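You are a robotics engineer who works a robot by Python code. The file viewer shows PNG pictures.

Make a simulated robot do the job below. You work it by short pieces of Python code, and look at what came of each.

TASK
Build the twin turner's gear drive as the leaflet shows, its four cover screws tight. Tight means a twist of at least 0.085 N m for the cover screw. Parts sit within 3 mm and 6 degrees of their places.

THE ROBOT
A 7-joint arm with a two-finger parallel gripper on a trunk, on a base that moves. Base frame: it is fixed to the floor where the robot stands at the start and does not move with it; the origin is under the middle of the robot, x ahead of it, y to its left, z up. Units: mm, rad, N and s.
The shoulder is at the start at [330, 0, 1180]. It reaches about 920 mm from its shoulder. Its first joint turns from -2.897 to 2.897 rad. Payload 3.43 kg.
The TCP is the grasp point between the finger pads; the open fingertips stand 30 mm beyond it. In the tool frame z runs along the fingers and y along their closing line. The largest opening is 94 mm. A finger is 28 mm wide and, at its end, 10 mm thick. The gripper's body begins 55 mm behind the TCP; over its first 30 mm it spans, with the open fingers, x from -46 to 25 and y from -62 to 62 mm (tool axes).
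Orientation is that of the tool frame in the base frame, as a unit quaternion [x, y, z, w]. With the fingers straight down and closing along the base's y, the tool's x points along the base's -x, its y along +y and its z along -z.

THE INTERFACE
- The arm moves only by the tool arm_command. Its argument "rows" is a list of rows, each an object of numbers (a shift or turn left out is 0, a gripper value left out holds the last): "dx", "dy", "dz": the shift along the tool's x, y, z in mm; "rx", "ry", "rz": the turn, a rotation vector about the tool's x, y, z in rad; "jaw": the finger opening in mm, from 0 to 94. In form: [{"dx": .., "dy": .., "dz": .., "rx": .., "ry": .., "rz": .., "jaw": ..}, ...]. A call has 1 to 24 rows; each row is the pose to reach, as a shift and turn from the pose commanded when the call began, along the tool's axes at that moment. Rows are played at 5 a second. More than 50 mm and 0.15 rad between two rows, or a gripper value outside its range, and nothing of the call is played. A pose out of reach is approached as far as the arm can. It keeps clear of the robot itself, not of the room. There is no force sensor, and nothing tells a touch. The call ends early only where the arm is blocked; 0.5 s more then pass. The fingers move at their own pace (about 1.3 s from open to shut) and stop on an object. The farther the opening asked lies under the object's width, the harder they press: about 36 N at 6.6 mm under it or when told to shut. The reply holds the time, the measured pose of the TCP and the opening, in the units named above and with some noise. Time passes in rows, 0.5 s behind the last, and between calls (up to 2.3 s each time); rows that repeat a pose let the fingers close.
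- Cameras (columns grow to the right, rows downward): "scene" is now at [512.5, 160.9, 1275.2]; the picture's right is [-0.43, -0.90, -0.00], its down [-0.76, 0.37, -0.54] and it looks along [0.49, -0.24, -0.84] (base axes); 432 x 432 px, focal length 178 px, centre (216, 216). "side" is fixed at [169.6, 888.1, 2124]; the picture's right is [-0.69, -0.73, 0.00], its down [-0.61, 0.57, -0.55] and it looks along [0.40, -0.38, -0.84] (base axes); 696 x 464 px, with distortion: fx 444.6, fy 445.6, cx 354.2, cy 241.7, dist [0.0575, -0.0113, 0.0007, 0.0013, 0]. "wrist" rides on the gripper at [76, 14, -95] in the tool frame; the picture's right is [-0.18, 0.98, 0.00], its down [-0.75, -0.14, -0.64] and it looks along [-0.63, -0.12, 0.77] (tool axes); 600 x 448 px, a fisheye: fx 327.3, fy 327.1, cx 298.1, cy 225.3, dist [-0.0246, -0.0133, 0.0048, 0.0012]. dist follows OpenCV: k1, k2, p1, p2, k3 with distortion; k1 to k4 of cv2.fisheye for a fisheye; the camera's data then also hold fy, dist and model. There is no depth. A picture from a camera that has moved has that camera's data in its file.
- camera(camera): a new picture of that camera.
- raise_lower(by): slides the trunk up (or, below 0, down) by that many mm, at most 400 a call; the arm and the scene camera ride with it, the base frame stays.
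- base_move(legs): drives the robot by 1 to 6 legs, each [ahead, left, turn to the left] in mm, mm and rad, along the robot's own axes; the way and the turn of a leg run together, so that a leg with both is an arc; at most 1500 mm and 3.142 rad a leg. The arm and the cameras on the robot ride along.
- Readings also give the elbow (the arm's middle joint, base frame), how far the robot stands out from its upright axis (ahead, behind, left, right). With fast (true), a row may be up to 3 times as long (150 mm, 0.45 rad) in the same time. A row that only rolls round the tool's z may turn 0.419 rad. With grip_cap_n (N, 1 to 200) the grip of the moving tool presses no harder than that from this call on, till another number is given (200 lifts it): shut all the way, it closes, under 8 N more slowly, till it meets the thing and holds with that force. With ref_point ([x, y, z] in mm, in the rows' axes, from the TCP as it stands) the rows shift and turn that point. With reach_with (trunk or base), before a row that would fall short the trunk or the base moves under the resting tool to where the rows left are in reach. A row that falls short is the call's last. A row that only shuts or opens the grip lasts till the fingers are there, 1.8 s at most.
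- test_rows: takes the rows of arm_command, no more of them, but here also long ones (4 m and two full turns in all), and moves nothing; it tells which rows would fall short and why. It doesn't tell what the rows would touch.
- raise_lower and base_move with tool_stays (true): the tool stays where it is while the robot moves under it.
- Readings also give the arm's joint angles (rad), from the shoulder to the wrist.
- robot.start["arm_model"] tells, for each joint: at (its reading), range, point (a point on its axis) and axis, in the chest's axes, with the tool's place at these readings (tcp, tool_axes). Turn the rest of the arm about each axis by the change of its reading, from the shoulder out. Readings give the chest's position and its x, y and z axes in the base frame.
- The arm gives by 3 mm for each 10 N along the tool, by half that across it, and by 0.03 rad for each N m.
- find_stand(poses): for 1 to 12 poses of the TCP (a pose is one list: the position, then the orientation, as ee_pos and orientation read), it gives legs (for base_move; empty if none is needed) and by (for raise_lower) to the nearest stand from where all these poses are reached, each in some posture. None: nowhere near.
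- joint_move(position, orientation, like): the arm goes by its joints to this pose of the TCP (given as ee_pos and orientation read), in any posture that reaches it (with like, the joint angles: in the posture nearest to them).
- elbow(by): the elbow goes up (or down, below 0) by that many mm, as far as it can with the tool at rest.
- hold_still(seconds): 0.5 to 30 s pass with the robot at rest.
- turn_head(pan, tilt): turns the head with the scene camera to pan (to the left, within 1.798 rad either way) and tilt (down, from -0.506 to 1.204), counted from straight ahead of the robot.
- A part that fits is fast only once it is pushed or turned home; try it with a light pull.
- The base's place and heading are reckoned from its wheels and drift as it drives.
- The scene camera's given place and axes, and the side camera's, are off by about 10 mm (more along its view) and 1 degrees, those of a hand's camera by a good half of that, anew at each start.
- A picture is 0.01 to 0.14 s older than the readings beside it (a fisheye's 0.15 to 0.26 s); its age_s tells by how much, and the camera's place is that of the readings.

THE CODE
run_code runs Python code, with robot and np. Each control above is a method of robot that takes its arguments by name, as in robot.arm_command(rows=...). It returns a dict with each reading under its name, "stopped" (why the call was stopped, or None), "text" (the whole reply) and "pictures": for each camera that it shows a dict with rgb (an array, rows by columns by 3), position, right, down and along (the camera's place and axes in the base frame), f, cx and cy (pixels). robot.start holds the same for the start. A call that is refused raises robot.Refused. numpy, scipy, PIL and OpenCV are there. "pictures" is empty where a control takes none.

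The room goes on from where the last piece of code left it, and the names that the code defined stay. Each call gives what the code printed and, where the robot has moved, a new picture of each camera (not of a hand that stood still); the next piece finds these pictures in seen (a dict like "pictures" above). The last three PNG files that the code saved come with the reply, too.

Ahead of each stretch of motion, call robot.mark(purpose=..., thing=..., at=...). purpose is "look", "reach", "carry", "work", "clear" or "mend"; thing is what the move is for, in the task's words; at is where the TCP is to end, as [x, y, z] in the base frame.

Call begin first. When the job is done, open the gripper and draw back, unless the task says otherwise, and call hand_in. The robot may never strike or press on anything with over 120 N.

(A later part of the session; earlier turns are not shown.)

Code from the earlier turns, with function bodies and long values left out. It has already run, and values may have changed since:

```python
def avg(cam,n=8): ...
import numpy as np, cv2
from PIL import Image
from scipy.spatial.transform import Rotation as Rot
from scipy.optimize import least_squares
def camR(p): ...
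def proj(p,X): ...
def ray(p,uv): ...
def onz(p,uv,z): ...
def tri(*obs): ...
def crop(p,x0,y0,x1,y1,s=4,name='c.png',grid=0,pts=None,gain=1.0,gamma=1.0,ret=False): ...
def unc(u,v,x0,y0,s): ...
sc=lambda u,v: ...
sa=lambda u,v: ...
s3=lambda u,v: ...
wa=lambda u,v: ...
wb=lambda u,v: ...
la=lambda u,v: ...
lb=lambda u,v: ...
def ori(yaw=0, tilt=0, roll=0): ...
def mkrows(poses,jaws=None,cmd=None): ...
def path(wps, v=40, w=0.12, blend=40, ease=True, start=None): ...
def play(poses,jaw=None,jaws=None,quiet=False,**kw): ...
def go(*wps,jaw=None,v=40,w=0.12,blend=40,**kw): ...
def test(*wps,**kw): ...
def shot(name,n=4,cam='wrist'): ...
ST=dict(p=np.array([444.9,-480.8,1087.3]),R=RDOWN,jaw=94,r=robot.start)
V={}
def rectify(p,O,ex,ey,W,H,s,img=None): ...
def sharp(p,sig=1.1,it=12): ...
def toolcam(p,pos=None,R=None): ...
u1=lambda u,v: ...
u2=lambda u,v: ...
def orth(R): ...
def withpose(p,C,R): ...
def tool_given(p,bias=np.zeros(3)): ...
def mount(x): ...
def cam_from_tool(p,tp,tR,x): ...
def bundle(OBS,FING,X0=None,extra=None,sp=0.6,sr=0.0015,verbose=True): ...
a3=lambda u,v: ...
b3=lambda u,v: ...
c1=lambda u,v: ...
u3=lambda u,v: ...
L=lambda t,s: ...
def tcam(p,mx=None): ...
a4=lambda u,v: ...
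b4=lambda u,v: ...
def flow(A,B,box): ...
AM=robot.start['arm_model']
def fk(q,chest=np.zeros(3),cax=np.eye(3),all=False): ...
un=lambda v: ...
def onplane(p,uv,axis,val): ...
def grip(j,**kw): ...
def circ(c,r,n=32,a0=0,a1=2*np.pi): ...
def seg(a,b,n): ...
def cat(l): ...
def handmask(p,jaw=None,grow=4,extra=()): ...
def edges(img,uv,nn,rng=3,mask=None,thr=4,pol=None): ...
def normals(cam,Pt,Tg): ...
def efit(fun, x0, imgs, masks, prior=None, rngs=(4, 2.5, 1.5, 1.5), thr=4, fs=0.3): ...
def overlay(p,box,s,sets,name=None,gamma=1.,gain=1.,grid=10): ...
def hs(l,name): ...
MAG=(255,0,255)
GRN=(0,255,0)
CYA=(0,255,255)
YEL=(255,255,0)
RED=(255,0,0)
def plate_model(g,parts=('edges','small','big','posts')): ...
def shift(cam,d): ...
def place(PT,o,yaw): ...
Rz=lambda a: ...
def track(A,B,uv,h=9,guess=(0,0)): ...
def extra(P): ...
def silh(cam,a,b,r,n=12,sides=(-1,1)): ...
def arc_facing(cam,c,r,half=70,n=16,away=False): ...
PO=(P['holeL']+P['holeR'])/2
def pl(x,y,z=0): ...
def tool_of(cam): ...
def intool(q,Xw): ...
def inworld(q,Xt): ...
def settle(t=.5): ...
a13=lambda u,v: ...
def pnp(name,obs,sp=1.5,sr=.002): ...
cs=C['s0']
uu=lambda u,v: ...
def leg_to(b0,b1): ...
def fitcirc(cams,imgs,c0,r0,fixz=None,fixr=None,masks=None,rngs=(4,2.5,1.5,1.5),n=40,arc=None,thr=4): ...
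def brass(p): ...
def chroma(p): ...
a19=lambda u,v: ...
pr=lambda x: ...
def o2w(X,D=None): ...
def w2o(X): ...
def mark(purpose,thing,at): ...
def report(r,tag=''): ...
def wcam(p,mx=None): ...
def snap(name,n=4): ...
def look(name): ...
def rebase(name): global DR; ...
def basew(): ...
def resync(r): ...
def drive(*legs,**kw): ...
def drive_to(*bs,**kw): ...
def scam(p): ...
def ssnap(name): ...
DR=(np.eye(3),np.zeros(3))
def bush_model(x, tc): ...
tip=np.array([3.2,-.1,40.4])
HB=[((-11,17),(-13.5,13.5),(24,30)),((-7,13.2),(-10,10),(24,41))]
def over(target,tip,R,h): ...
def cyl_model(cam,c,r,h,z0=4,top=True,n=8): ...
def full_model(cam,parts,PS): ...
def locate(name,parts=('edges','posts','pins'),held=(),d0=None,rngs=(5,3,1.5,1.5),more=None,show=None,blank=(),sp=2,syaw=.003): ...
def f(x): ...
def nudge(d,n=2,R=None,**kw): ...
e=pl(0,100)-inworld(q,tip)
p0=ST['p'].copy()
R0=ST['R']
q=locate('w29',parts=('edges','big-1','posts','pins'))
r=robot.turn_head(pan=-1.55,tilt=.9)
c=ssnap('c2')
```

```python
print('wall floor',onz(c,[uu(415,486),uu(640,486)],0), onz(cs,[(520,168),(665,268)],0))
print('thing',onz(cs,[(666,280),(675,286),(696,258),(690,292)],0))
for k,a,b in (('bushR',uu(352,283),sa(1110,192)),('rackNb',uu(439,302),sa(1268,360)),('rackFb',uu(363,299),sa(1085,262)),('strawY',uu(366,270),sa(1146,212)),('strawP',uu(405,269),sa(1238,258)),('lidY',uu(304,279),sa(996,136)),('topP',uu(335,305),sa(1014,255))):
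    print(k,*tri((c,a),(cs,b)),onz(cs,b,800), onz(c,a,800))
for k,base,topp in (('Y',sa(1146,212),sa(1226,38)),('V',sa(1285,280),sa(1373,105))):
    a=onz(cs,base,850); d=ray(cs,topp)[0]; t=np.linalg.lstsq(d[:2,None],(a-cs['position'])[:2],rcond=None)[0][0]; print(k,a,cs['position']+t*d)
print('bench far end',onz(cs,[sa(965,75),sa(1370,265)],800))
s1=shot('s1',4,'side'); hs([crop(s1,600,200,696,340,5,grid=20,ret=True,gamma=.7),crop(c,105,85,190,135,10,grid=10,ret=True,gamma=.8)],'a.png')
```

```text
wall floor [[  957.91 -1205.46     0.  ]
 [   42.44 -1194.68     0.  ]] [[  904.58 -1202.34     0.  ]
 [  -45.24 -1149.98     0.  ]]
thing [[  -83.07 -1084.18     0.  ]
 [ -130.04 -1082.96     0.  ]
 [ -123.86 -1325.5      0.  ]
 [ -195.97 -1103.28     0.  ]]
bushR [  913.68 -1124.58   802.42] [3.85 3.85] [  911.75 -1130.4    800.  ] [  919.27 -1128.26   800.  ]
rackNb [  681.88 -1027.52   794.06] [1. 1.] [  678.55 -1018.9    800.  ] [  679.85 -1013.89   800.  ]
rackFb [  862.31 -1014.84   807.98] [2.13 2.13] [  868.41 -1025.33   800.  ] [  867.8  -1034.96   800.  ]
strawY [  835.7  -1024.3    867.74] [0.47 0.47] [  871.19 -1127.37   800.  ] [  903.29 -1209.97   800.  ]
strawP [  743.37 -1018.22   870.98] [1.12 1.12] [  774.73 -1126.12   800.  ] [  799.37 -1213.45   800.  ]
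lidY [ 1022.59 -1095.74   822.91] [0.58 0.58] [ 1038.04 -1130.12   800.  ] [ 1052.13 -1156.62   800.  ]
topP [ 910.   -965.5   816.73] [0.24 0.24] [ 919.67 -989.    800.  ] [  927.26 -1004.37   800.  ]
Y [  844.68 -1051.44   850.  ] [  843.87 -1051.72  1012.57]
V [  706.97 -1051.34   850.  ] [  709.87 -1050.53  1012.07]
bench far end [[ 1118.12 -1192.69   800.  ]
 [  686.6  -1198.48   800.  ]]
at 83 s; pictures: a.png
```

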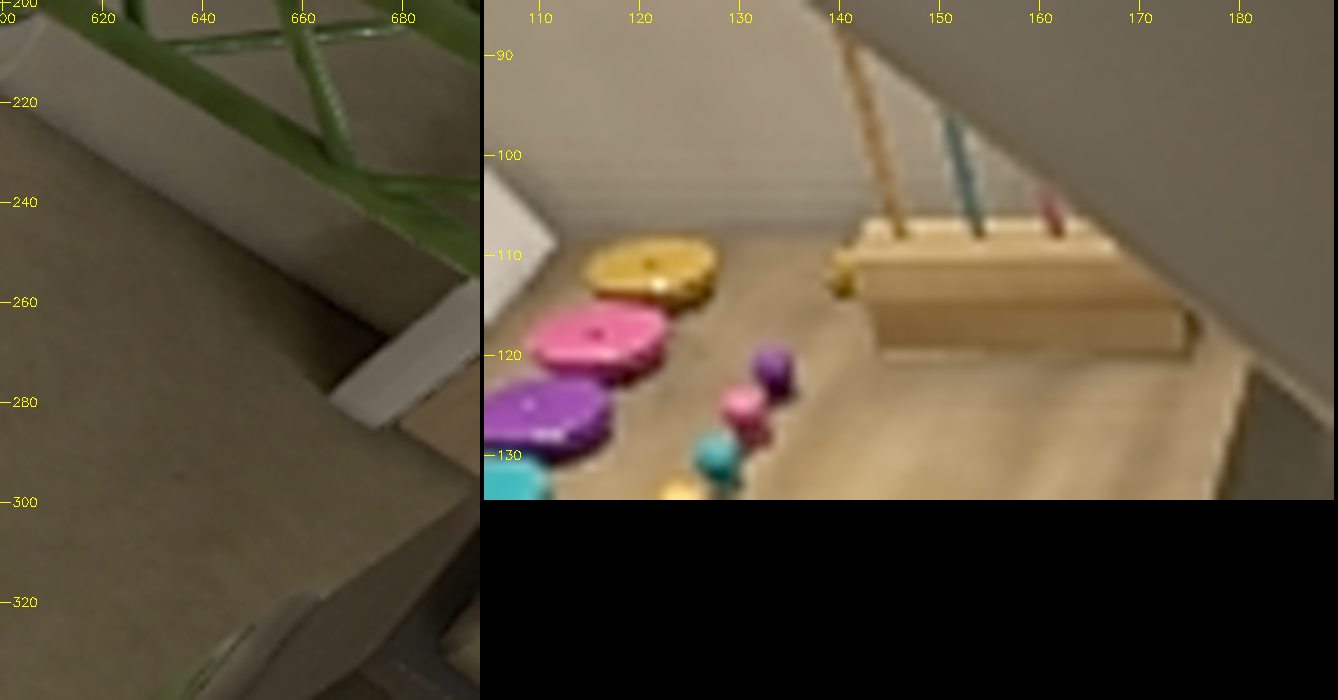

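```python
RNG=np.array(AM['range'])
def ik(p,R,base,zc,q3,q0=None):
    ch=np.array([base[0]+330.3*np.cos(base[2]),base[1]+330.3*np.sin(base[2]),zc]); cax=Rz(base[2]).T
    q0=np.array(ST['r']['joint angles']) if q0 is None else np.array(q0)
    def res(q):
        pp,RR=fk(q,ch,cax); return np.r_[pp-p,200*(Rot.from_matrix(RR)*R.inv()).as_rotvec(),100*(q[2]-q3)]
    s=least_squares(res,q0); q=s.x; pp,RR,J=fk(q,ch,cax,True); Jw=[(cax.T@a+ch,cax.T@b) for a,b in J]
    return q,np.abs(s.fun).max(),Jw,pp,RR
def armpts(Jw,pp,RR,jaw=30):
    S=[]; el=Jw[3][0]; wr=Jw[5][0]; f0=Jw[4][0]
    S+=[(el+t*Jw[3][1]*55,65,'elbow') for t in(-1,0,1)]+[(f0+(wr-f0)*t,50,'fore') for t in np.linspace(-.5,1,14)]+[(wr+t*Jw[5][1]*25,57,'wrist') for t in(-1,0,1)]
    S+=[(pp+RR@[0,0,z],45,'flange') for z in(-150,-120)]+[(pp+RR@[x,y,z],3,'body') for x in(-46,-10,25) for y in(-62,-30,0,30,62) for z in(-55,-80,-105)]+[(pp+RR@[85,14,-105],35,'cam')]
    S+=[(pp+RR@[x,s*(jaw/2+t),z],0,'finger') for x in(-14,14) for s in(-1,1) for t,z in((11,30),(15,2),(15,-50))]
    return S
def clear(S,obst):
    out={}
    for nm,fn in obst.items():
        d=[(fn(p)-r,t) for p,r,t in S]; m=min(d); out[nm]=(round(m[0]),m[1])
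    return out
def dbox(lo,hi): return lambda p: np.linalg.norm(np.maximum(0,np.maximum(np.array(lo)-p,p-np.array(hi))))
OB={'wall':lambda p:p[1]+1192,'straws':dbox((690,-1050,800),(845,-1022,1015)),'rack':dbox((678,-1070,800),(870,-1012,870))}
B=np.array([910,-1124,810.])
for base,zc in (((260,-600,0),1300),((300,-560,0),1300),((380,-420,-.6),1300),((260,-600,0),1190)):
  for yaw,tl in ((-105,15),(-115,20),(-90,0)):
    for q3 in (-1.9,-2.4):
        R=ori(yaw,tl); p=B-R.apply([-8,0,26]); q,err,Jw,pp,RR=ik(p,R,base,zc,q3,[1.6,1.4,-2,1.3,1.4,-1.3,2])
        print(base,zc,yaw,tl,q.round(2),round(err,1),Jw[3][0].round(),clear(armpts(Jw,pp,RR),OB))
```

```text
(260, -600, 0) 1300 -105 15 [ 1.56  1.18 -1.9   1.36  0.96 -1.25  1.85] 0.0 [ 628. -939. 1149.] {'wall': (34, 'body'), 'straws': (-9, 'fore'), 'rack': (7, 'body')}
(260, -600, 0) 1300 -105 15 [ 1.38  1.52 -2.4   1.39  1.35 -0.84  2.06] 0.0 [ 686. -957. 1255.] {'wall': (34, 'body'), 'straws': (17, 'fore'), 'rack': (7, 'body')}
(260, -600, 0) 1300 -115 20 [ 1.51  1.17 -1.9   1.32  0.9  -1.33  2.06] 0.0 [ 645. -933. 1143.] {'wall': (32, 'body'), 'straws': (-9, 'fore'), 'rack': (7, 'body')}
(260, -600, 0) 1300 -115 20 [ 1.33  1.5  -2.4   1.37  1.3  -0.94  2.28] 0.0 [ 701. -952. 1246.] {'wall': (32, 'body'), 'straws': (24, 'fore'), 'rack': (7, 'body')}
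(260, -600, 0) 1300 -90 0 [ 1.52  1.27 -1.9   1.2   1.39 -1.16  1.34] 0.0 [ 642. -948. 1177.] {'wall': (-5, 'wrist'), 'straws': (13, 'fore'), 'rack': (27, 'body')}
(260, -600, 0) 1300 -90 0 [ 1.34  1.54 -2.4   1.19  1.92 -0.8   1.3 ] 0.0 [ 701. -954. 1261.] {'wall': (-5, 'wrist'), 'straws': (30, 'wrist'), 'rack': (27, 'body')}
(300, -560, 0) 1300 -105 15 [ 1.62  1.19 -1.9   1.3   0.99 -1.2   1.74] 0.0 [ 647. -902. 1152.] {'wall': (34, 'body'), 'straws': (-7, 'fore'), 'rack': (7, 'body')}
(300, -560, 0) 1300 -105 15 [ 1.45  1.51 -2.4   1.33  1.38 -0.81  1.93] 0.0 [ 700. -923. 1251.] {'wall': (34, 'body'), 'straws': (17, 'body'), 'rack': (7, 'body')}
(300, -560, 0) 1300 -115 20 [ 1.58  1.17 -1.9   1.28  0.9  -1.27  1.96] 0.0 [ 662. -898. 1145.] {'wall': (32, 'body'), 'straws': (-3, 'fore'), 'rack': (7, 'body')}
(300, -560, 0) 1300 -115 20 [ 1.41  1.49 -2.4   1.32  1.3  -0.91  2.17] 0.0 [ 713. -919. 1243.] {'wall': (32, 'body'), 'straws': (25, 'fore'), 'rack': (7, 'body')}
(300, -560, 0) 1300 -90 0 [ 1.56  1.27 -1.9   1.1   1.44 -1.15  1.19] 0.0 [ 671. -910. 1180.] {'wall': (-4, 'wrist'), 'straws': (11, 'fore'), 'rack': (27, 'body')}
(300, -560, 0) 1300 -90 0 [ 1.38  1.51 -2.4   1.07  1.99 -0.83  1.12] 0.0 [ 724. -917. 1252.] {'wall': (-4, 'wrist'), 'straws': (30, 'fore'), 'rack': (27, 'body')}
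(380, -420, -0.6) 1300 -105 15 [ 1.17  1.13 -1.9   1.54  0.85 -1.32  1.83] 0.0 [ 623. -937. 1131.] {'wall': (34, 'body'), 'straws': (-15, 'fore'), 'rack': (7, 'body')}
(380, -420, -0.6) 1300 -105 15 [ 0.95  1.54 -2.4   1.58  1.19 -0.86  2.13] 0.0 [ 685. -976. 1261.] {'wall': (34, 'body'), 'straws': (17, 'fore'), 'rack': (7, 'body')}
(380, -420, -0.6) 1300 -115 20 [ 1.12  1.11 -1.9   1.51  0.77 -1.4   2.04] 0.0 [ 638. -935. 1124.] {'wall': (32, 'body'), 'straws': (-16, 'fore'), 'rack': (7, 'body')}
(380, -420, -0.6) 1300 -115 20 [ 0.91  1.52 -2.4   1.56  1.14 -0.96  2.36] 0.0 [ 700. -973. 1253.] {'wall': (32, 'body'), 'straws': (24, 'fore'), 'rack': (7, 'body')}
(380, -420, -0.6) 1300 -90 0 [ 1.13  1.24 -1.9   1.41  1.28 -1.21  1.36] 0.0 [ 634. -954. 1168.] {'wall': (-5, 'wrist'), 'straws': (11, 'fore'), 'rack': (27, 'body')}
(380, -420, -0.6) 1300 -90 0 [ 0.91  1.58 -2.4   1.41  1.75 -0.76  1.39] 0.0 [ 701. -975. 1275.] {'wall': (-6, 'wrist'), 'straws': (28, 'wrist'), 'rack': (27, 'body')}
(260, -600, 0) 1190 -105 15 [ 1.61  1.43 -1.9   1.59  1.16 -1.33  1.93] 0.0 [ 610. -967. 1125.] {'wall': (34, 'body'), 'straws': (-14, 'fore'), 'rack': (7, 'body')}
(260, -600, 0) 1190 -105 15 [ 1.4   1.8  -2.4   1.61  1.53 -0.85  2.05] 0.0 [ 679. -957. 1247.] {'wall': (34, 'body'), 'straws': (16, 'fore'), 'rack': (7, 'body')}
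(260, -600, 0) 1190 -115 20 [ 1.57  1.4  -1.9   1.57  1.09 -1.42  2.13] 0.0 [ 626. -964. 1117.] {'wall': (32, 'body'), 'straws': (-16, 'fore'), 'rack': (7, 'body')}
(260, -600, 0) 1190 -115 20 [ 1.36  1.78 -2.4   1.59  1.47 -0.95  2.28] 0.0 [ 693. -955. 1239.] {'wall': (32, 'body'), 'straws': (23, 'fore'), 'rack': (7, 'body')}
(260, -600, 0) 1190 -90 0 [ 1.59  1.5  -1.9   1.43  1.54 -1.23  1.42] 0.0 [ 618. -970. 1150.] {'wall': (-6, 'wrist'), 'straws': (11, 'fore'), 'rack': (27, 'body')}
(260, -600, 0) 1190 -90 0 [ 1.37  1.8  -2.4   1.4   2.06 -0.84  1.31] 0.0 [ 688. -955. 1248.] {'wall': (-5, 'wrist'), 'straws': (30, 'wrist'), 'rack': (27, 'body')}
at 83 s; pictures: none, as the robot has not moved
```

```python
rr=ST['r']; cax=np.array(rr['chest axes']); pp,RR,J=fk(rr['joint angles'],np.array(rr['chest position']),cax,True); Jw=[(o2w(cax.T@a+rr['chest position']),DR[0]@cax.T@b) for a,b in J]
pp=o2w(pp); RR=DR[0]@RR
cs1=dict(cs); cs1['rgb']=s1['rgb']
im=crop(cs1,395,55,585,200,8,ret=True)
for p,r_,t in armpts(Jw,pp,RR):
    uv=proj(cs,p)[0]; rad=r_*445/((p-cs['position'])@camR(cs)[2])*8
    cv2.circle(im,(int((uv[0]-395+.5)*8),int((uv[1]-55+.5)*8)),max(1,int(rad)),(255,0,255),1)
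Image.fromarray(im).save('a.png')
for base,zc in (((400,-560,0),1300),((500,-560,0),1300),((520,-500,0),1300)):
  for yaw,tl in ((-110,10),(-120,15),(-130,22)):
    for q3 in (-2.0,-2.45):
        R=ori(yaw,tl); p=B-R.apply([-8,0,26]); q,err,Jw,pp,RR=ik(p,R,base,zc,q3,[1.6,1.4,-2,1.3,1.4,-1.3,2])
        print(base,zc,yaw,tl,q.round(2),Jw[3][0].round(),clear(armpts(Jw,pp,RR),OB))
```

```text
(400, -560, 0) 1300 -110 10 [ 1.86  1.27 -2.    1.46  1.1  -1.15  1.74] [ 665. -905. 1175.] {'wall': (22, 'body'), 'straws': (3, 'fore'), 'rack': (11, 'body')}
(400, -560, 0) 1300 -110 10 [ 1.65  1.58 -2.45  1.48  1.43 -0.74  1.9 ] [ 726. -932. 1275.] {'wall': (22, 'body'), 'straws': (21, 'body'), 'rack': (11, 'body')}
(400, -560, 0) 1300 -120 15 [ 1.83  1.24 -2.    1.47  0.99 -1.22  1.97] [ 673. -903. 1166.] {'wall': (20, 'body'), 'straws': (4, 'fore'), 'rack': (13, 'body')}
(400, -560, 0) 1300 -120 15 [ 1.63  1.56 -2.45  1.5   1.31 -0.82  2.18] [ 734. -931. 1268.] {'wall': (20, 'body'), 'straws': (28, 'body'), 'rack': (13, 'body')}
(400, -560, 0) 1300 -130 22 [ 1.78  1.21 -2.    1.44  0.89 -1.33  2.2 ] [ 693. -901. 1155.] {'wall': (21, 'body'), 'straws': (7, 'fore'), 'rack': (16, 'body')}
(400, -560, 0) 1300 -130 22 [ 1.58  1.53 -2.45  1.47  1.23 -0.95  2.43] [ 752. -930. 1257.] {'wall': (21, 'body'), 'straws': (32, 'body'), 'rack': (16, 'body')}
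(500, -560, 0) 1300 -110 10 [ 2.11  1.24 -2.    1.58  1.02 -1.17  1.61] [ 683. -875. 1166.] {'wall': (22, 'body'), 'straws': (2, 'fore'), 'rack': (11, 'body')}
(500, -560, 0) 1300 -110 10 [ 1.88  1.59 -2.45  1.6   1.3  -0.72  1.84] [ 740. -921. 1279.] {'wall': (22, 'body'), 'straws': (21, 'body'), 'rack': (11, 'body')}
(500, -560, 0) 1300 -120 15 [ 2.1   1.21 -2.    1.59  0.89 -1.24  1.85] [ 689. -872. 1154.] {'wall': (20, 'body'), 'straws': (3, 'fore'), 'rack': (13, 'body')}
(500, -560, 0) 1300 -120 15 [ 1.87  1.57 -2.45  1.62  1.16 -0.81  2.14] [ 744. -922. 1271.] {'wall': (20, 'body'), 'straws': (28, 'body'), 'rack': (13, 'body')}
(500, -560, 0) 1300 -130 22 [ 2.06  1.17 -2.    1.58  0.77 -1.35  2.08] [ 704. -872. 1139.] {'wall': (21, 'body'), 'straws': (8, 'fore'), 'rack': (16, 'body')}
(500, -560, 0) 1300 -130 22 [ 1.83  1.54 -2.45  1.62  1.06 -0.95  2.4 ] [ 759. -924. 1260.] {'wall': (21, 'body'), 'straws': (32, 'body'), 'rack': (16, 'body')}
(520, -500, 0) 1300 -110 10 [ 2.    1.29 -2.    1.32  1.18 -1.06  1.43] [ 734. -834. 1182.] {'wall': (22, 'body'), 'straws': (13, 'fore'), 'rack': (11, 'body')}
(520, -500, 0) 1300 -110 10 [ 1.81  1.56 -2.45  1.33  1.56 -0.7   1.53] [ 784. -865. 1266.] {'wall': (22, 'body'), 'straws': (21, 'body'), 'rack': (11, 'body')}
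(520, -500, 0) 1300 -120 15 [ 2.    1.26 -2.    1.35  1.04 -1.12  1.7 ] [ 736. -831. 1172.] {'wall': (20, 'body'), 'straws': (17, 'fore'), 'rack': (13, 'body')}
(520, -500, 0) 1300 -120 15 [ 1.81  1.54 -2.45  1.38  1.37 -0.75  1.87] [ 784. -865. 1261.] {'wall': (20, 'body'), 'straws': (28, 'body'), 'rack': (13, 'body')}
(520, -500, 0) 1300 -130 22 [ 1.97  1.22 -2.    1.35  0.89 -1.21  1.96] [ 749. -829. 1158.] {'wall': (21, 'body'), 'straws': (28, 'fore'), 'rack': (16, 'body')}
(520, -500, 0) 1300 -130 22 [ 1.79  1.51 -2.45  1.38  1.21 -0.86  2.19] [ 794. -865. 1250.] {'wall': (21, 'body'), 'straws': (32, 'body'), 'rack': (16, 'body')}
at 83 s; pictures: a.png
```

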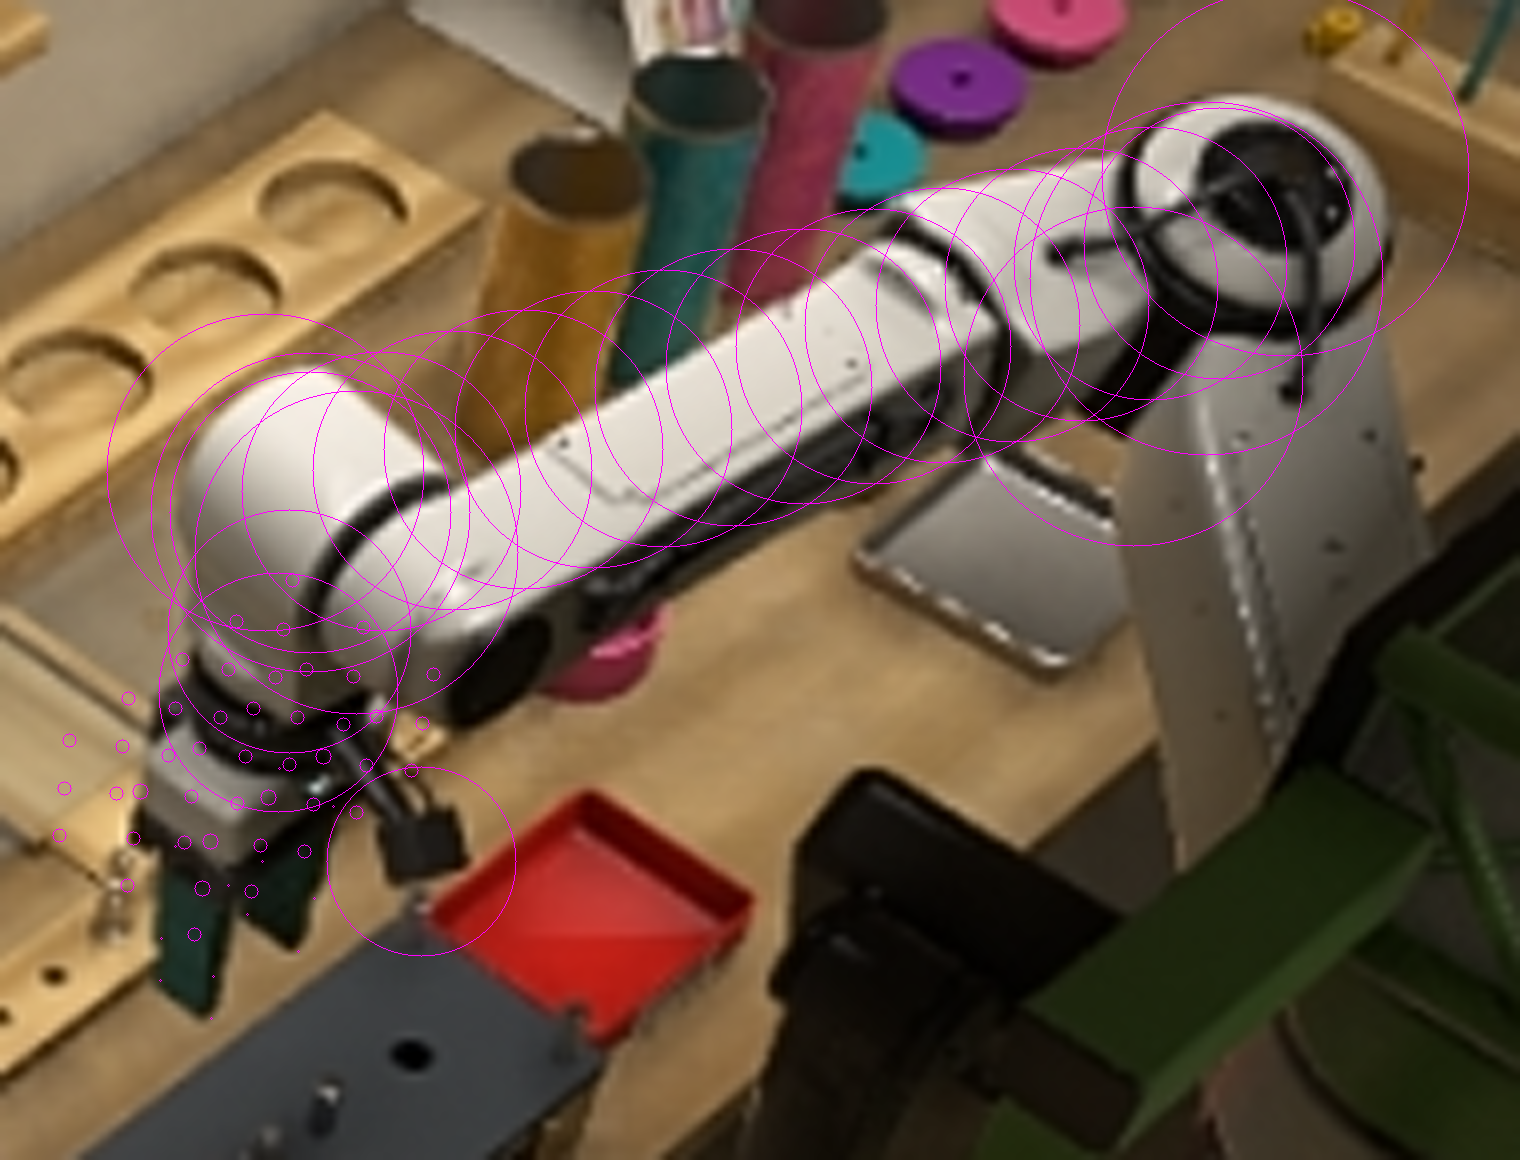

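```python
def trunk(by,**kw):
    z0=ST['r']['chest position'][2]; r=robot.raise_lower(by=by,**kw); ST['r']=r
    if r['stopped']: resync(r)
    elif not kw.get('tool_stays'): ST['p']=ST['p']+[0,0,r['chest position'][2]-z0]
    report(r); return r
mark('reach','brass bushing (right)',[915,-1115,835])
trunk(110)
b=basew(); print(b)
tg=np.array([b[0]+480,b[1]-500,1110.])
test(([700,-280,1130],ori(-65,10)),(tg,ori(-125,20)),v=48,w=.145,blend=150)
r=go(([700,-280,1130],ori(-65,10)),(tg,ori(-125,20)),v=48,w=.145,blend=150,jaw=36)
r=drive_to((420,-540,0))
w=look('w30'); print(ST['r']['elbow']); crop(w,130,0,470,260,4,'a.png',grid=20,pts=proj(w,[B]))
```

```text
t 85.0 ee [ 743.89   60.44 1169.5 ] ee-cmd [-1.11  0.44  0.7 ] rot [0.0, 0.0, -0.003] jaw 42.6 q [0.82, 1.81, -1.46, 2.25, 1.82, -1.5, 1.42] 
[-4.76 -2.83 -0.01]
18 rows
every row is in reach
 t 88.9 ee [ 472.37 -500.98 1113.1 ] ee-cmd [-2.86  1.84  3.1 ] rot [-0.003, -0.002, -0.003] jaw 36.3 q [2.04, 1.81, -1.77, 2.1, 1.4, -1.49, 2.24] 
 t 92.7 ee [  908.92 -1037.2   1113.2 ] ee-cmd [-3.74  0.66  3.2 ] rot [-0.001, 0.0, -0.005] jaw 36.3 q [2.04, 1.81, -1.77, 2.1, 1.4, -1.49, 2.24] 
   base [ 423.71 -548.67    0.01]
 t 93.2 ee [  909.02 -1037.1   1113.1 ] ee-cmd [-3.64  0.75  3.1 ] rot [-0.003, -0.001, -0.005] jaw 36.3 q [2.04, 1.81, -1.77, 2.1, 1.4, -1.49, 2.24] 
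[646.6, -880.3, 1381.0]
at 93 s; pictures: scene, wrist, side, a.png
```

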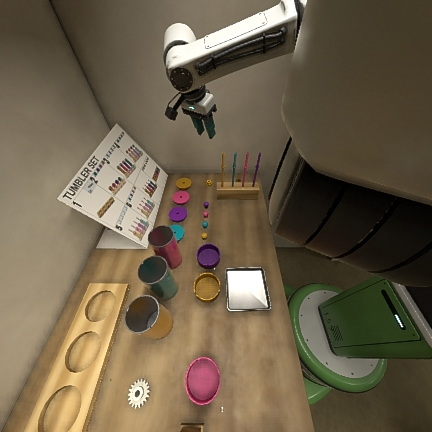

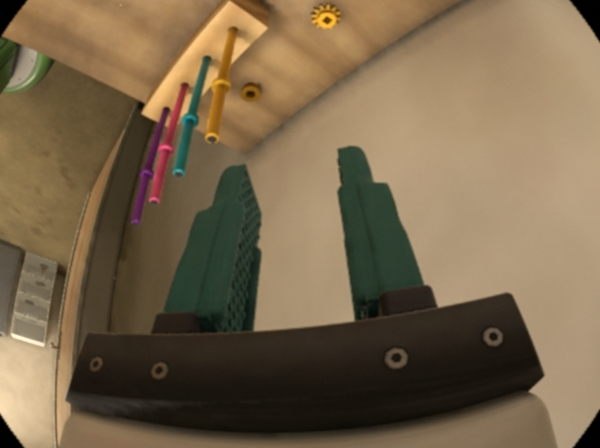

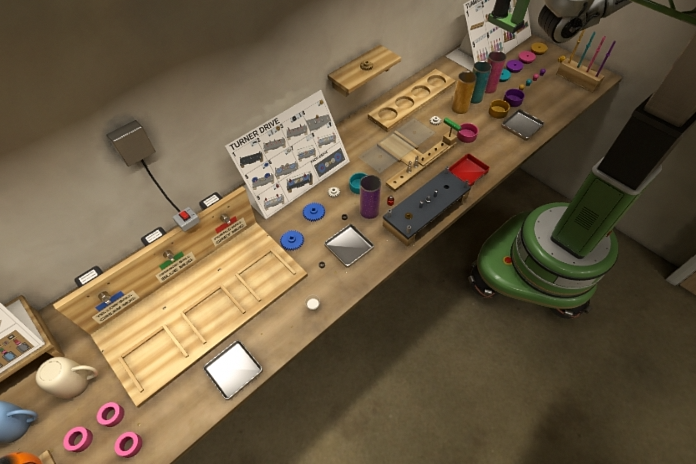

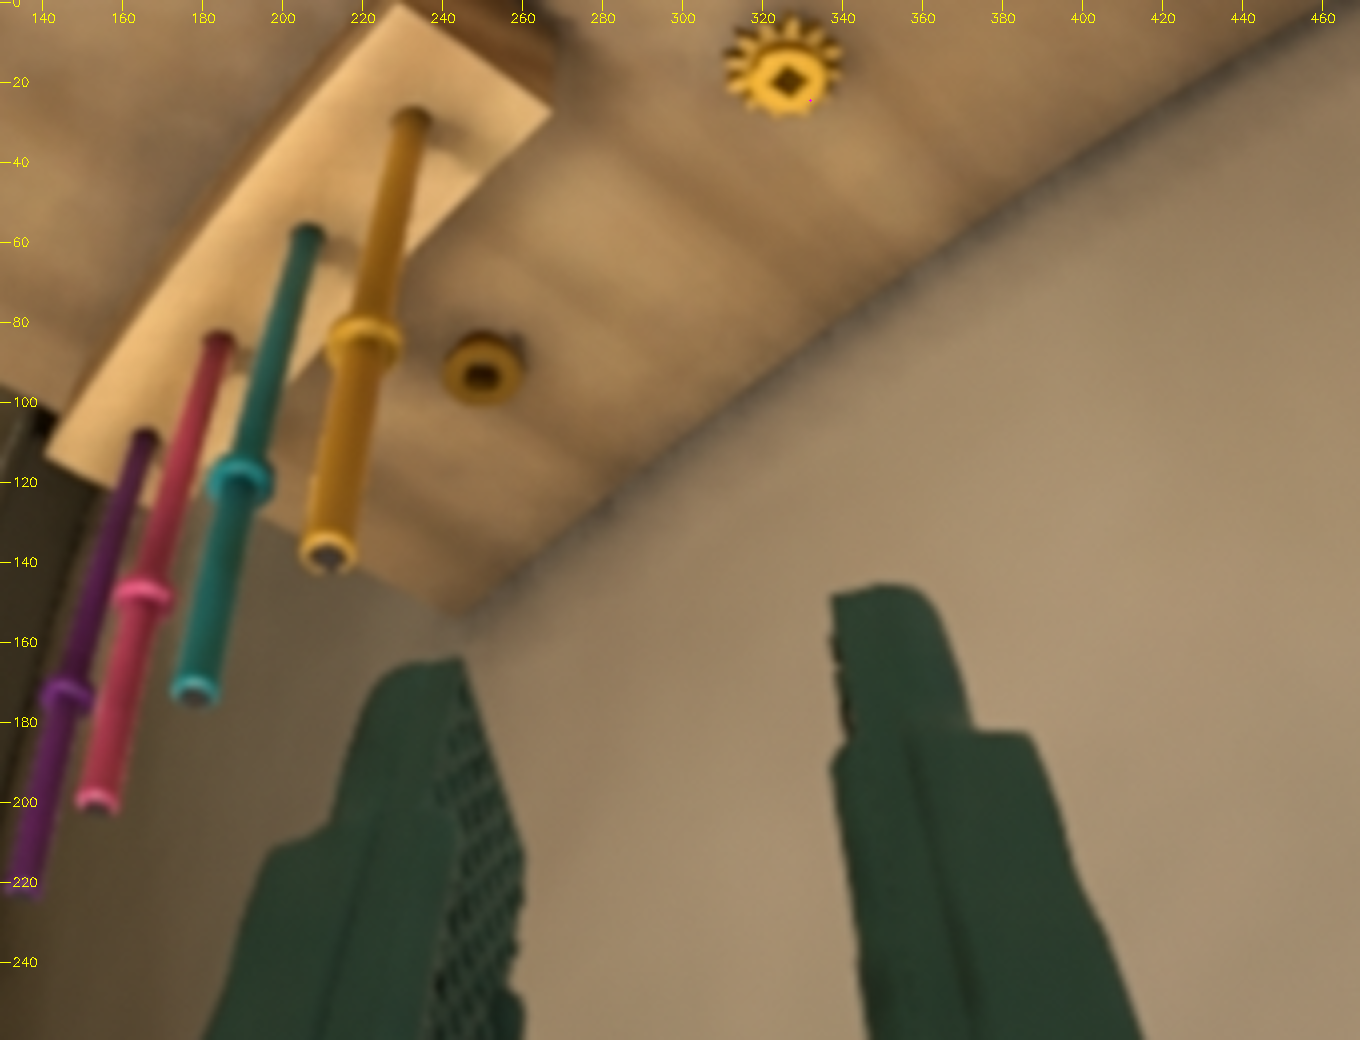

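```python
w30=wcam(V['w30']); a30=lambda u,v: unc(u,v,130,0,4); c3=ssnap('c3')
b=onz(w30,a30(483,375),815); x,info=fitcirc([w30],[brass(w30)],b,13.45,fixz=814.6,arc=(100,True)); print('bush',b,x,info['med']); BR=x[:3].copy()
print('pinion',onz(w30,a30(789,80),819))
print('wall',onz(w30,[a30(460,618),a30(700,440),a30(1000,212),a30(1320,10)],800))
print('rack top',onz(w30,[a30(401,3),a30(552,111),a30(45,452)],868), onz(w30,[a30(555,65)],800))
for k,bb,tt in (('Y',a30(412,118),a30(328,553)),('T',a30(308,235),a30(195,692)),('P',a30(219,341),a30(98,802)),('V',a30(146,437),a30(22,888))):
    a=onz(w30,bb,868); d=ray(w30,tt)[0]; t=np.linalg.lstsq(d[:2,None],(a-w30['position'])[:2],rcond=None)[0][0]; print(k,a,w30['position']+t*d)
crop(c3,195,140,275,210,14,'a.png',grid=10,gamma=.8)
crop(c3,150,10,310,150,8,'b.png',grid=10,gamma=.8)
```

```text
bush [  769.13 -1121.46   815.  ] [  768.3  -1121.67   814.6     12.66] [0.09]
pinion [  911.8  -1110.68   819.  ]
wall [[  657.8  -1200.78   800.  ]
 [  789.24 -1205.65   800.  ]
 [  927.29 -1201.18   800.  ]
 [ 1059.33 -1200.06   800.  ]]
rack top [[  875.22 -1008.25   868.  ]
 [  875.26 -1055.64   868.  ]
 [  697.16 -1008.14   868.  ]] [  864.35 -1065.95   800.  ]
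Y [  851.99 -1030.95   868.  ] [  852.22 -1031.39  1025.78]
T [  807.97 -1031.68   868.  ] [  808.13 -1032.08  1024.47]
P [  764.34 -1031.78   868.  ] [  764.59 -1032.57  1024.02]
V [  720.97 -1032.31   868.  ] [  720.92 -1032.12  1023.78]
at 93 s; pictures: a.png, b.png
```

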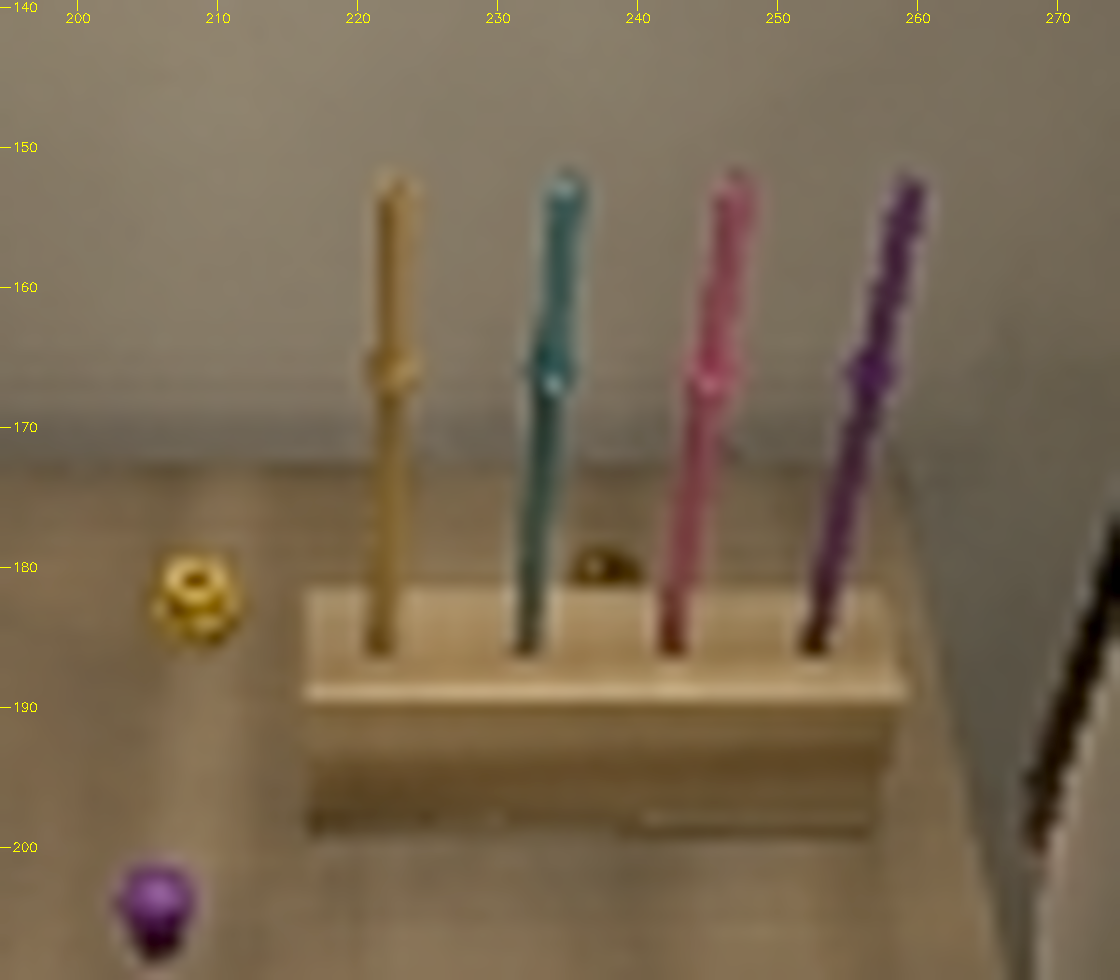

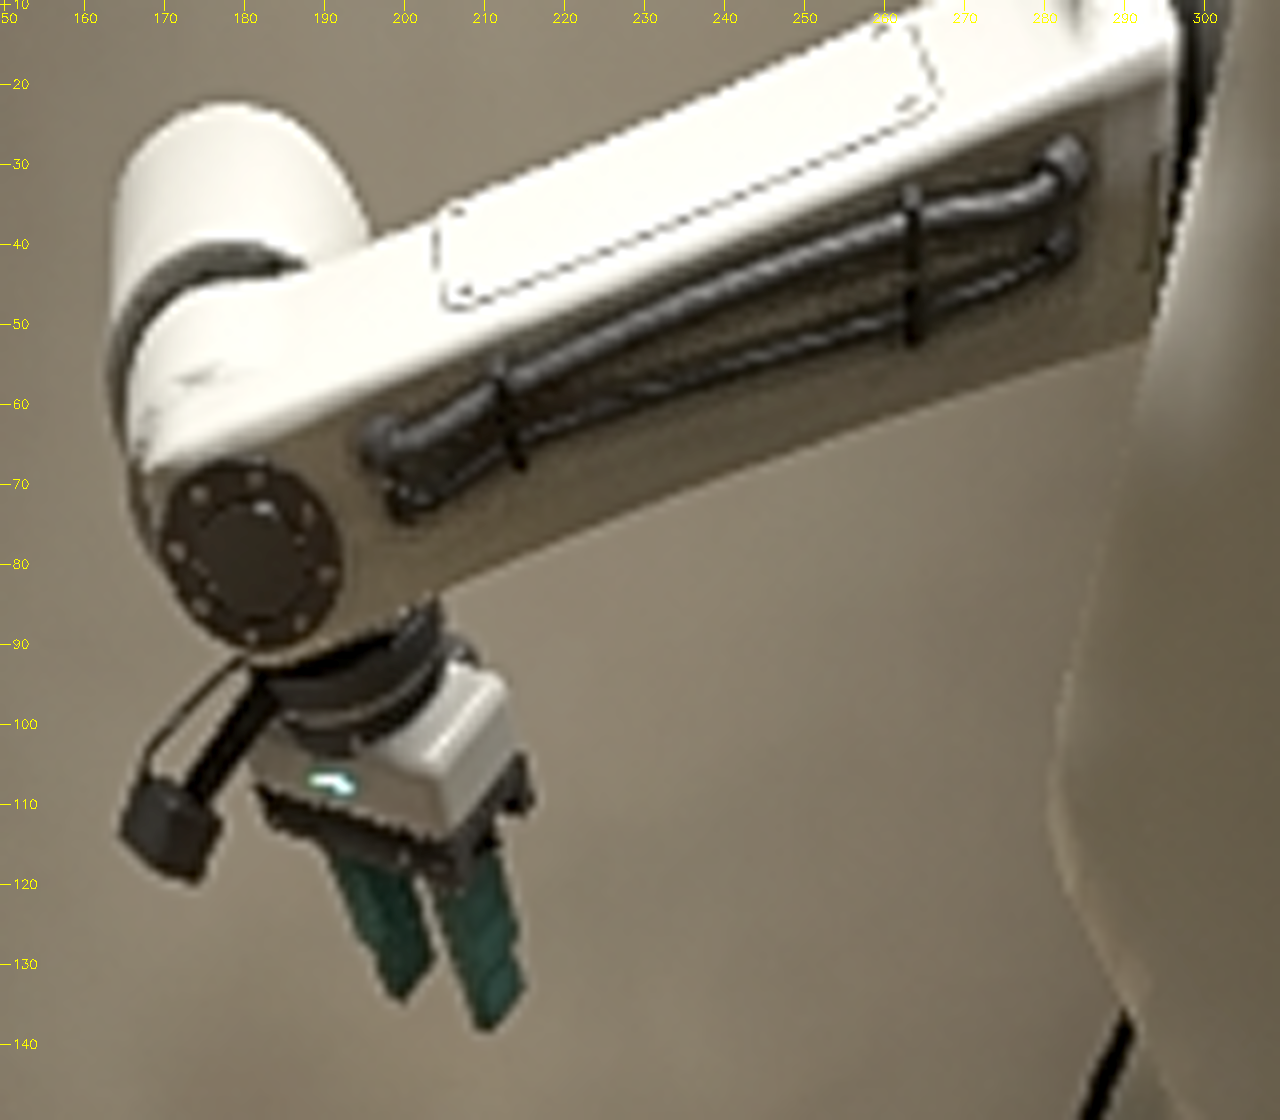

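```python
a3c=lambda u,v: unc(u,v,195,140,14)
for k,a,b_,s_ in (('Ytop',a30(328,553),a3c(395,185),sa(1226,40)),('Ttop',a30(195,692),a3c(566,185),sa(1272,63)),('Vtop',a30(22,888),a3c(912,185),sa(1373,107)),('Ybase',a30(412,118),a3c(381,650),sa(1146,212)),('Vbase',a30(146,437),a3c(814,650),sa(1285,280)),('rackc',a30(552,111),a3c(305,592),None),('pinion',a30(789,80),a3c(194,578),sa(1112,187))):
    print(k,*tri((w30,a),(c3,b_)))
tc=tcam(V['w30']); print('rail',onplane(tc,[(86,333),(512,294)],2,-55))
def arm_now():
    rr=ST['r']; cax=np.array(rr['chest axes']); pp,RR,J=fk(rr['joint angles'],np.array(rr['chest position']),cax,True)
    return [(o2w(cax.T@a+rr['chest position']),DR[0]@cax.T@b) for a,b in J],o2w(pp),DR[0]@RR
Jw,pp,RR=arm_now(); wr,a6=Jw[5]; a5=Jw[4][1]; up=np.cross(a6,a5); print(wr,a6,a5)
t=np.linspace(0,2*np.pi,40)[:,None]; sets=[]
for off,rad,col in ((-80,38,GRN),(-35,42,CYA),(35,42,MAG)):
    sets.append((proj(c3,wr+a6*off+rad*(np.cos(t)*a5+np.sin(t)*up)),col))
for s_ in(-38,38): sets.append((proj(c3,wr-80*a6+up*s_-np.linspace(0,230,24)[:,None]*a5),YEL))
sets.append((proj(c3,[pp+RR@[x_,y_,z_] for x_ in(-25,25) for y_ in(-50,50) for z_ in np.linspace(-55,-105,11)]),RED))
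overlay(c3,(150,10,310,150),8,sets,'a.png',gamma=.9)
```

```text
Ytop [  847.28 -1033.93  1019.05] [0.8 0.8]
Ttop [  802.21 -1034.29  1018.71] [0.6 0.6]
Vtop [  711.2  -1034.63  1018.11] [0.15 0.15]
Ybase [  848.2  -1033.02   856.4 ] [1.07 1.07]
Vbase [  712.01 -1034.44   856.12] [0.98 0.98]
rackc [  872.77 -1058.18   858.17] [0.89 0.89]
pinion [  912.64 -1110.15   819.38] [0.81 0.81]
rail [[ 22.45 -47.96 -55.  ]
 [ 21.49  48.1  -55.  ]]
[ 948.88 -977.76 1306.69] [ 0.1  -0.96  0.27] [ 0.96  0.02 -0.28]
at 93 s; pictures: a.png
```

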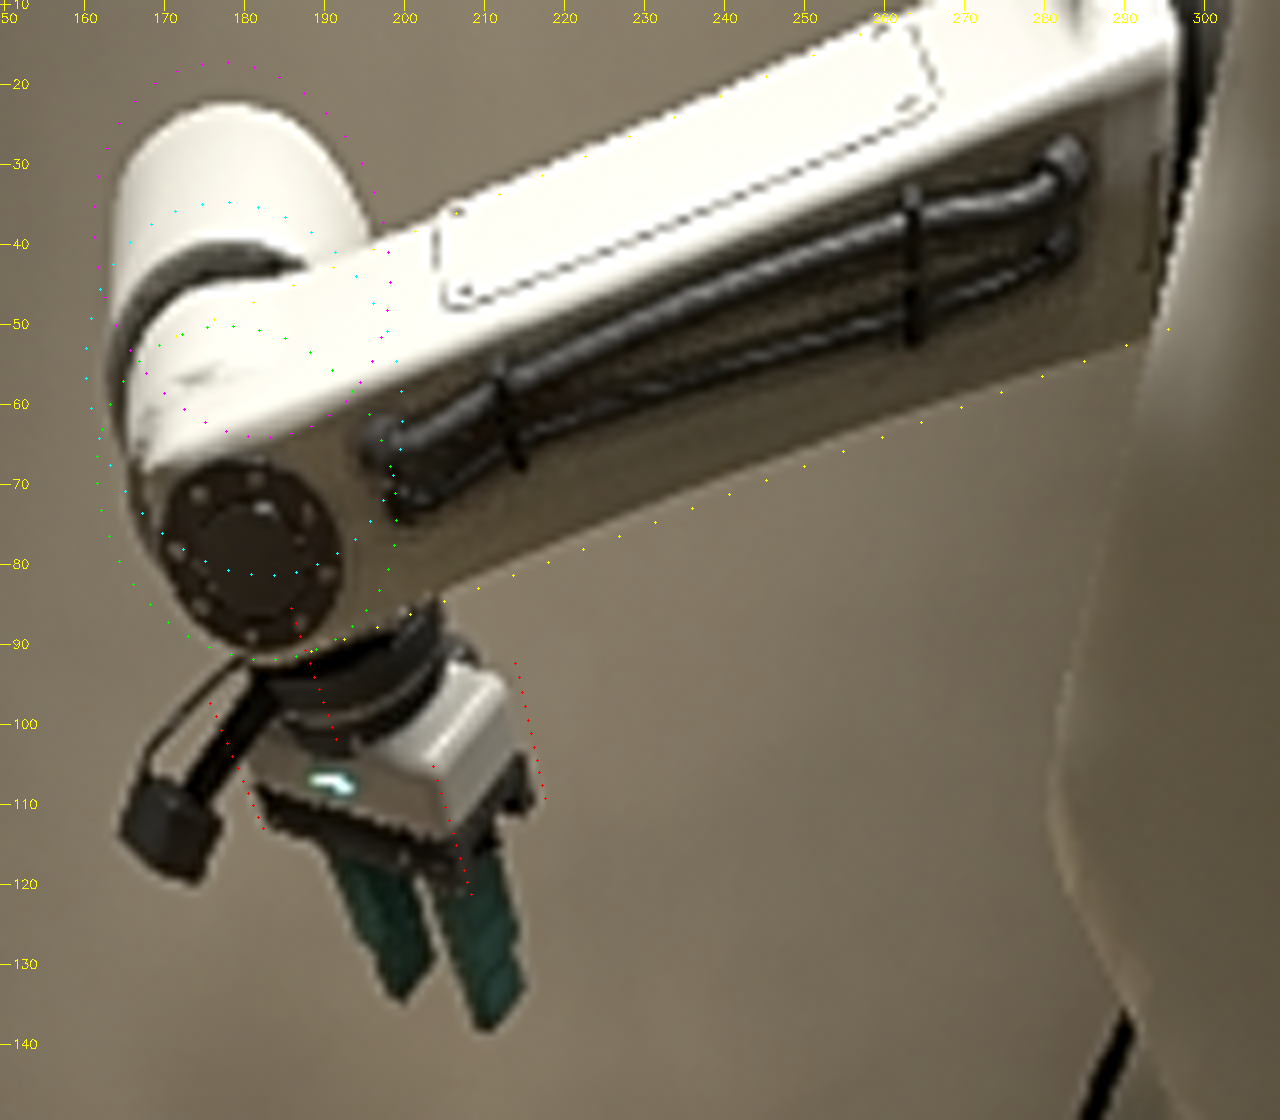

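```python
def armcloud(Jw,pp,RR,jaw=40):
    wr,a6=Jw[5]; a5=Jw[4][1]; up=np.cross(a6,a5); t=np.linspace(0,2*np.pi,24,endpoint=False)[:,None]; S={}
    S['wrist']=np.vstack([wr+a6*o+38*(np.cos(t)*a5+np.sin(t)*up) for o in np.linspace(-98,42,15)])
    S['fore']=np.array([wr-a5*s+a6*o+up*u for s in np.linspace(0,330,34) for o in np.linspace(-100+s*.15,-30+min(s,230)*.3,7) for u in(-39,0,39)])
    S['flange']=np.vstack([pp+RR@[0,0,z]+40*(np.cos(t)*RR[:,0]+np.sin(t)*RR[:,1]) for z in np.linspace(-200,-105,8)])
    wy=max(49,jaw/2+15)
    S['body']=np.array([pp+RR@[x,y,z] for x in(-46,-25,0,25) for y in np.linspace(-wy,wy,9) for z in np.linspace(-55,-105,5)])
    S['cam']=np.array([pp+RR@(np.array([82,15,-102])+20*np.array(d)) for d in np.array(np.meshgrid([-1,1],[-1,1],[-1,1])).reshape(3,-1).T])
    S['finger']=np.array([pp+RR@[x,s*(jaw/2+t_),z] for x in(-14,14) for s in(-1,1) for t_,z in((11,31),(15,2),(15,-25),(15,-50))])
    return S
def dbx(lo,hi): return lambda P_: np.linalg.norm(np.maximum(0,np.maximum(np.array(lo)-P_,P_-np.array(hi))),axis=1)
def clear2(S,ob):
    return {nm:min((int(round(fn(P_).min())),k) for k,P_ in S.items()) for nm,fn in ob.items()}
OB={'wall':lambda P_:P_[:,1]+1201,'straws':lambda P_:np.min([dbx((x_-6,-1041,800),(x_+6,-1027,1020))(P_) for x_ in(848,802,757,711)],0),'rack':dbx((686,-1066,800),(874,-1008,858))}
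b0=basew()
for base,zc in ((b0,1297),(b0,1400),(b0+[80,0,0],1297),(b0+[80,40,0],1297)):
  for yaw,tl,roll in ((0,0,0),(-20,0,0)):
    for q3 in (-2.1,-2.3,-2.5):
        R=ori(yaw,tl,roll); p=np.array([771.5,-1121.5,840.5]); q,err,Jw,pp,RR=ik(p,R,base,zc,q3,[1.8,1.4,-2,1.3,1.4,-1.,.2])
        print(base.round(),zc,yaw,q.round(2),Jw[3][0].round(),clear2(armcloud(Jw,pp,RR),OB))
```

```text
[ 424. -549.    0.] 1297 0 [ 2.1   1.41 -2.1   1.41  1.48 -1.03 -0.61] [ 601. -877. 1219.] {'wall': (23, 'wrist'), 'straws': (0, 'fore'), 'rack': (20, 'finger')}
[ 424. -549.    0.] 1297 0 [ 2.    1.54 -2.3   1.41  1.67 -0.85 -0.61] [ 627. -895. 1260.] {'wall': (23, 'wrist'), 'straws': (0, 'fore'), 'rack': (20, 'finger')}
[ 424. -549.    0.] 1297 0 [ 1.88  1.64 -2.5   1.4   1.9  -0.68 -0.67] [ 664. -908. 1293.] {'wall': (23, 'wrist'), 'straws': (1, 'fore'), 'rack': (20, 'finger')}
[ 424. -549.    0.] 1297 -20 [ 2.1   1.41 -2.1   1.41  1.48 -1.03 -0.26] [ 601. -877. 1219.] {'wall': (18, 'body'), 'straws': (0, 'fore'), 'rack': (18, 'finger')}
[ 424. -549.    0.] 1297 -20 [ 2.    1.54 -2.3   1.41  1.67 -0.85 -0.26] [ 627. -895. 1260.] {'wall': (18, 'body'), 'straws': (0, 'fore'), 'rack': (18, 'finger')}
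[ 424. -549.    0.] 1297 -20 [ 1.88  1.64 -2.5   1.4   1.9  -0.68 -0.32] [ 664. -908. 1293.] {'wall': (18, 'body'), 'straws': (1, 'fore'), 'rack': (18, 'finger')}
[ 424. -549.    0.] 1400 0 [ 1.99  1.19 -2.1   1.08  1.43 -0.94 -0.75] [ 649. -868. 1243.] {'wall': (23, 'wrist'), 'straws': (0, 'fore'), 'rack': (20, 'finger')}
[ 424. -549.    0.] 1400 0 [ 1.91  1.29 -2.3   1.08  1.64 -0.8  -0.74] [ 665. -885. 1272.] {'wall': (23, 'wrist'), 'straws': (3, 'fore'), 'rack': (20, 'finger')}
[ 424. -549.    0.] 1400 0 [ 1.81  1.37 -2.5   1.07  1.9  -0.67 -0.79] [ 693. -899. 1296.] {'wall': (23, 'wrist'), 'straws': (5, 'fore'), 'rack': (20, 'finger')}
[ 424. -549.    0.] 1400 -20 [ 1.99  1.19 -2.1   1.08  1.43 -0.94 -0.4 ] [ 649. -868. 1243.] {'wall': (18, 'body'), 'straws': (0, 'fore'), 'rack': (18, 'finger')}
[ 424. -549.    0.] 1400 -20 [ 1.91  1.29 -2.3   1.08  1.64 -0.8  -0.4 ] [ 665. -885. 1272.] {'wall': (18, 'body'), 'straws': (3, 'fore'), 'rack': (18, 'finger')}
[ 424. -549.    0.] 1400 -20 [ 1.81  1.37 -2.5   1.07  1.9  -0.67 -0.45] [ 693. -899. 1296.] {'wall': (18, 'body'), 'straws': (5, 'fore'), 'rack': (18, 'finger')}
[ 504. -549.    0.] 1297 0 [ 2.23  1.41 -2.1   1.39  1.49 -1.03 -0.76] [ 640. -855. 1219.] {'wall': (23, 'wrist'), 'straws': (2, 'fore'), 'rack': (20, 'finger')}
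[ 504. -549.    0.] 1297 0 [ 2.13  1.54 -2.3   1.39  1.68 -0.85 -0.77] [ 662. -875. 1260.] {'wall': (23, 'wrist'), 'straws': (3, 'fore'), 'rack': (20, 'finger')}
[ 504. -549.    0.] 1297 0 [ 2.01  1.64 -2.5   1.38  1.92 -0.69 -0.83] [ 697. -893. 1291.] {'wall': (23, 'wrist'), 'straws': (6, 'fore'), 'rack': (20, 'finger')}
[ 504. -549.    0.] 1297 -20 [ 2.23  1.41 -2.1   1.39  1.49 -1.03 -0.41] [ 640. -855. 1219.] {'wall': (18, 'body'), 'straws': (2, 'fore'), 'rack': (18, 'finger')}
[ 504. -549.    0.] 1297 -20 [ 2.13  1.54 -2.3   1.39  1.68 -0.85 -0.42] [ 662. -875. 1260.] {'wall': (18, 'body'), 'straws': (3, 'fore'), 'rack': (18, 'finger')}
[ 504. -549.    0.] 1297 -20 [ 2.01  1.64 -2.5   1.38  1.92 -0.69 -0.48] [ 697. -893. 1291.] {'wall': (18, 'body'), 'straws': (6, 'fore'), 'rack': (18, 'finger')}
[ 504. -509.    0.] 1297 0 [ 2.1   1.4  -2.1   1.15  1.63 -1.02 -0.91] [ 681. -836. 1216.] {'wall': (24, 'wrist'), 'straws': (5, 'fore'), 'rack': (20, 'finger')}
[ 504. -509.    0.] 1297 0 [ 2.02  1.5  -2.3   1.14  1.85 -0.88 -0.95] [ 701. -851. 1246.] {'wall': (24, 'wrist'), 'straws': (4, 'fore'), 'rack': (20, 'finger')}
[ 504. -509.    0.] 1297 0 [ 1.92  1.57 -2.5   1.11  2.11 -0.77 -1.03] [ 730. -863. 1268.] {'wall': (25, 'wrist'), 'straws': (5, 'fore'), 'rack': (20, 'finger')}
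[ 504. -509.    0.] 1297 -20 [ 2.1   1.4  -2.1   1.15  1.63 -1.02 -0.57] [ 681. -836. 1216.] {'wall': (18, 'body'), 'straws': (5, 'fore'), 'rack': (18, 'finger')}
[ 504. -509.    0.] 1297 -20 [ 2.02  1.5  -2.3   1.14  1.85 -0.88 -0.6 ] [ 701. -851. 1246.] {'wall': (18, 'body'), 'straws': (4, 'fore'), 'rack': (18, 'finger')}
[ 504. -509.    0.] 1297 -20 [ 1.92  1.57 -2.5   1.11  2.11 -0.77 -0.68] [ 730. -863. 1268.] {'wall': (18, 'body'), 'straws': (5, 'fore'), 'rack': (18, 'finger')}
at 93 s; pictures: none, as the robot has not moved
```

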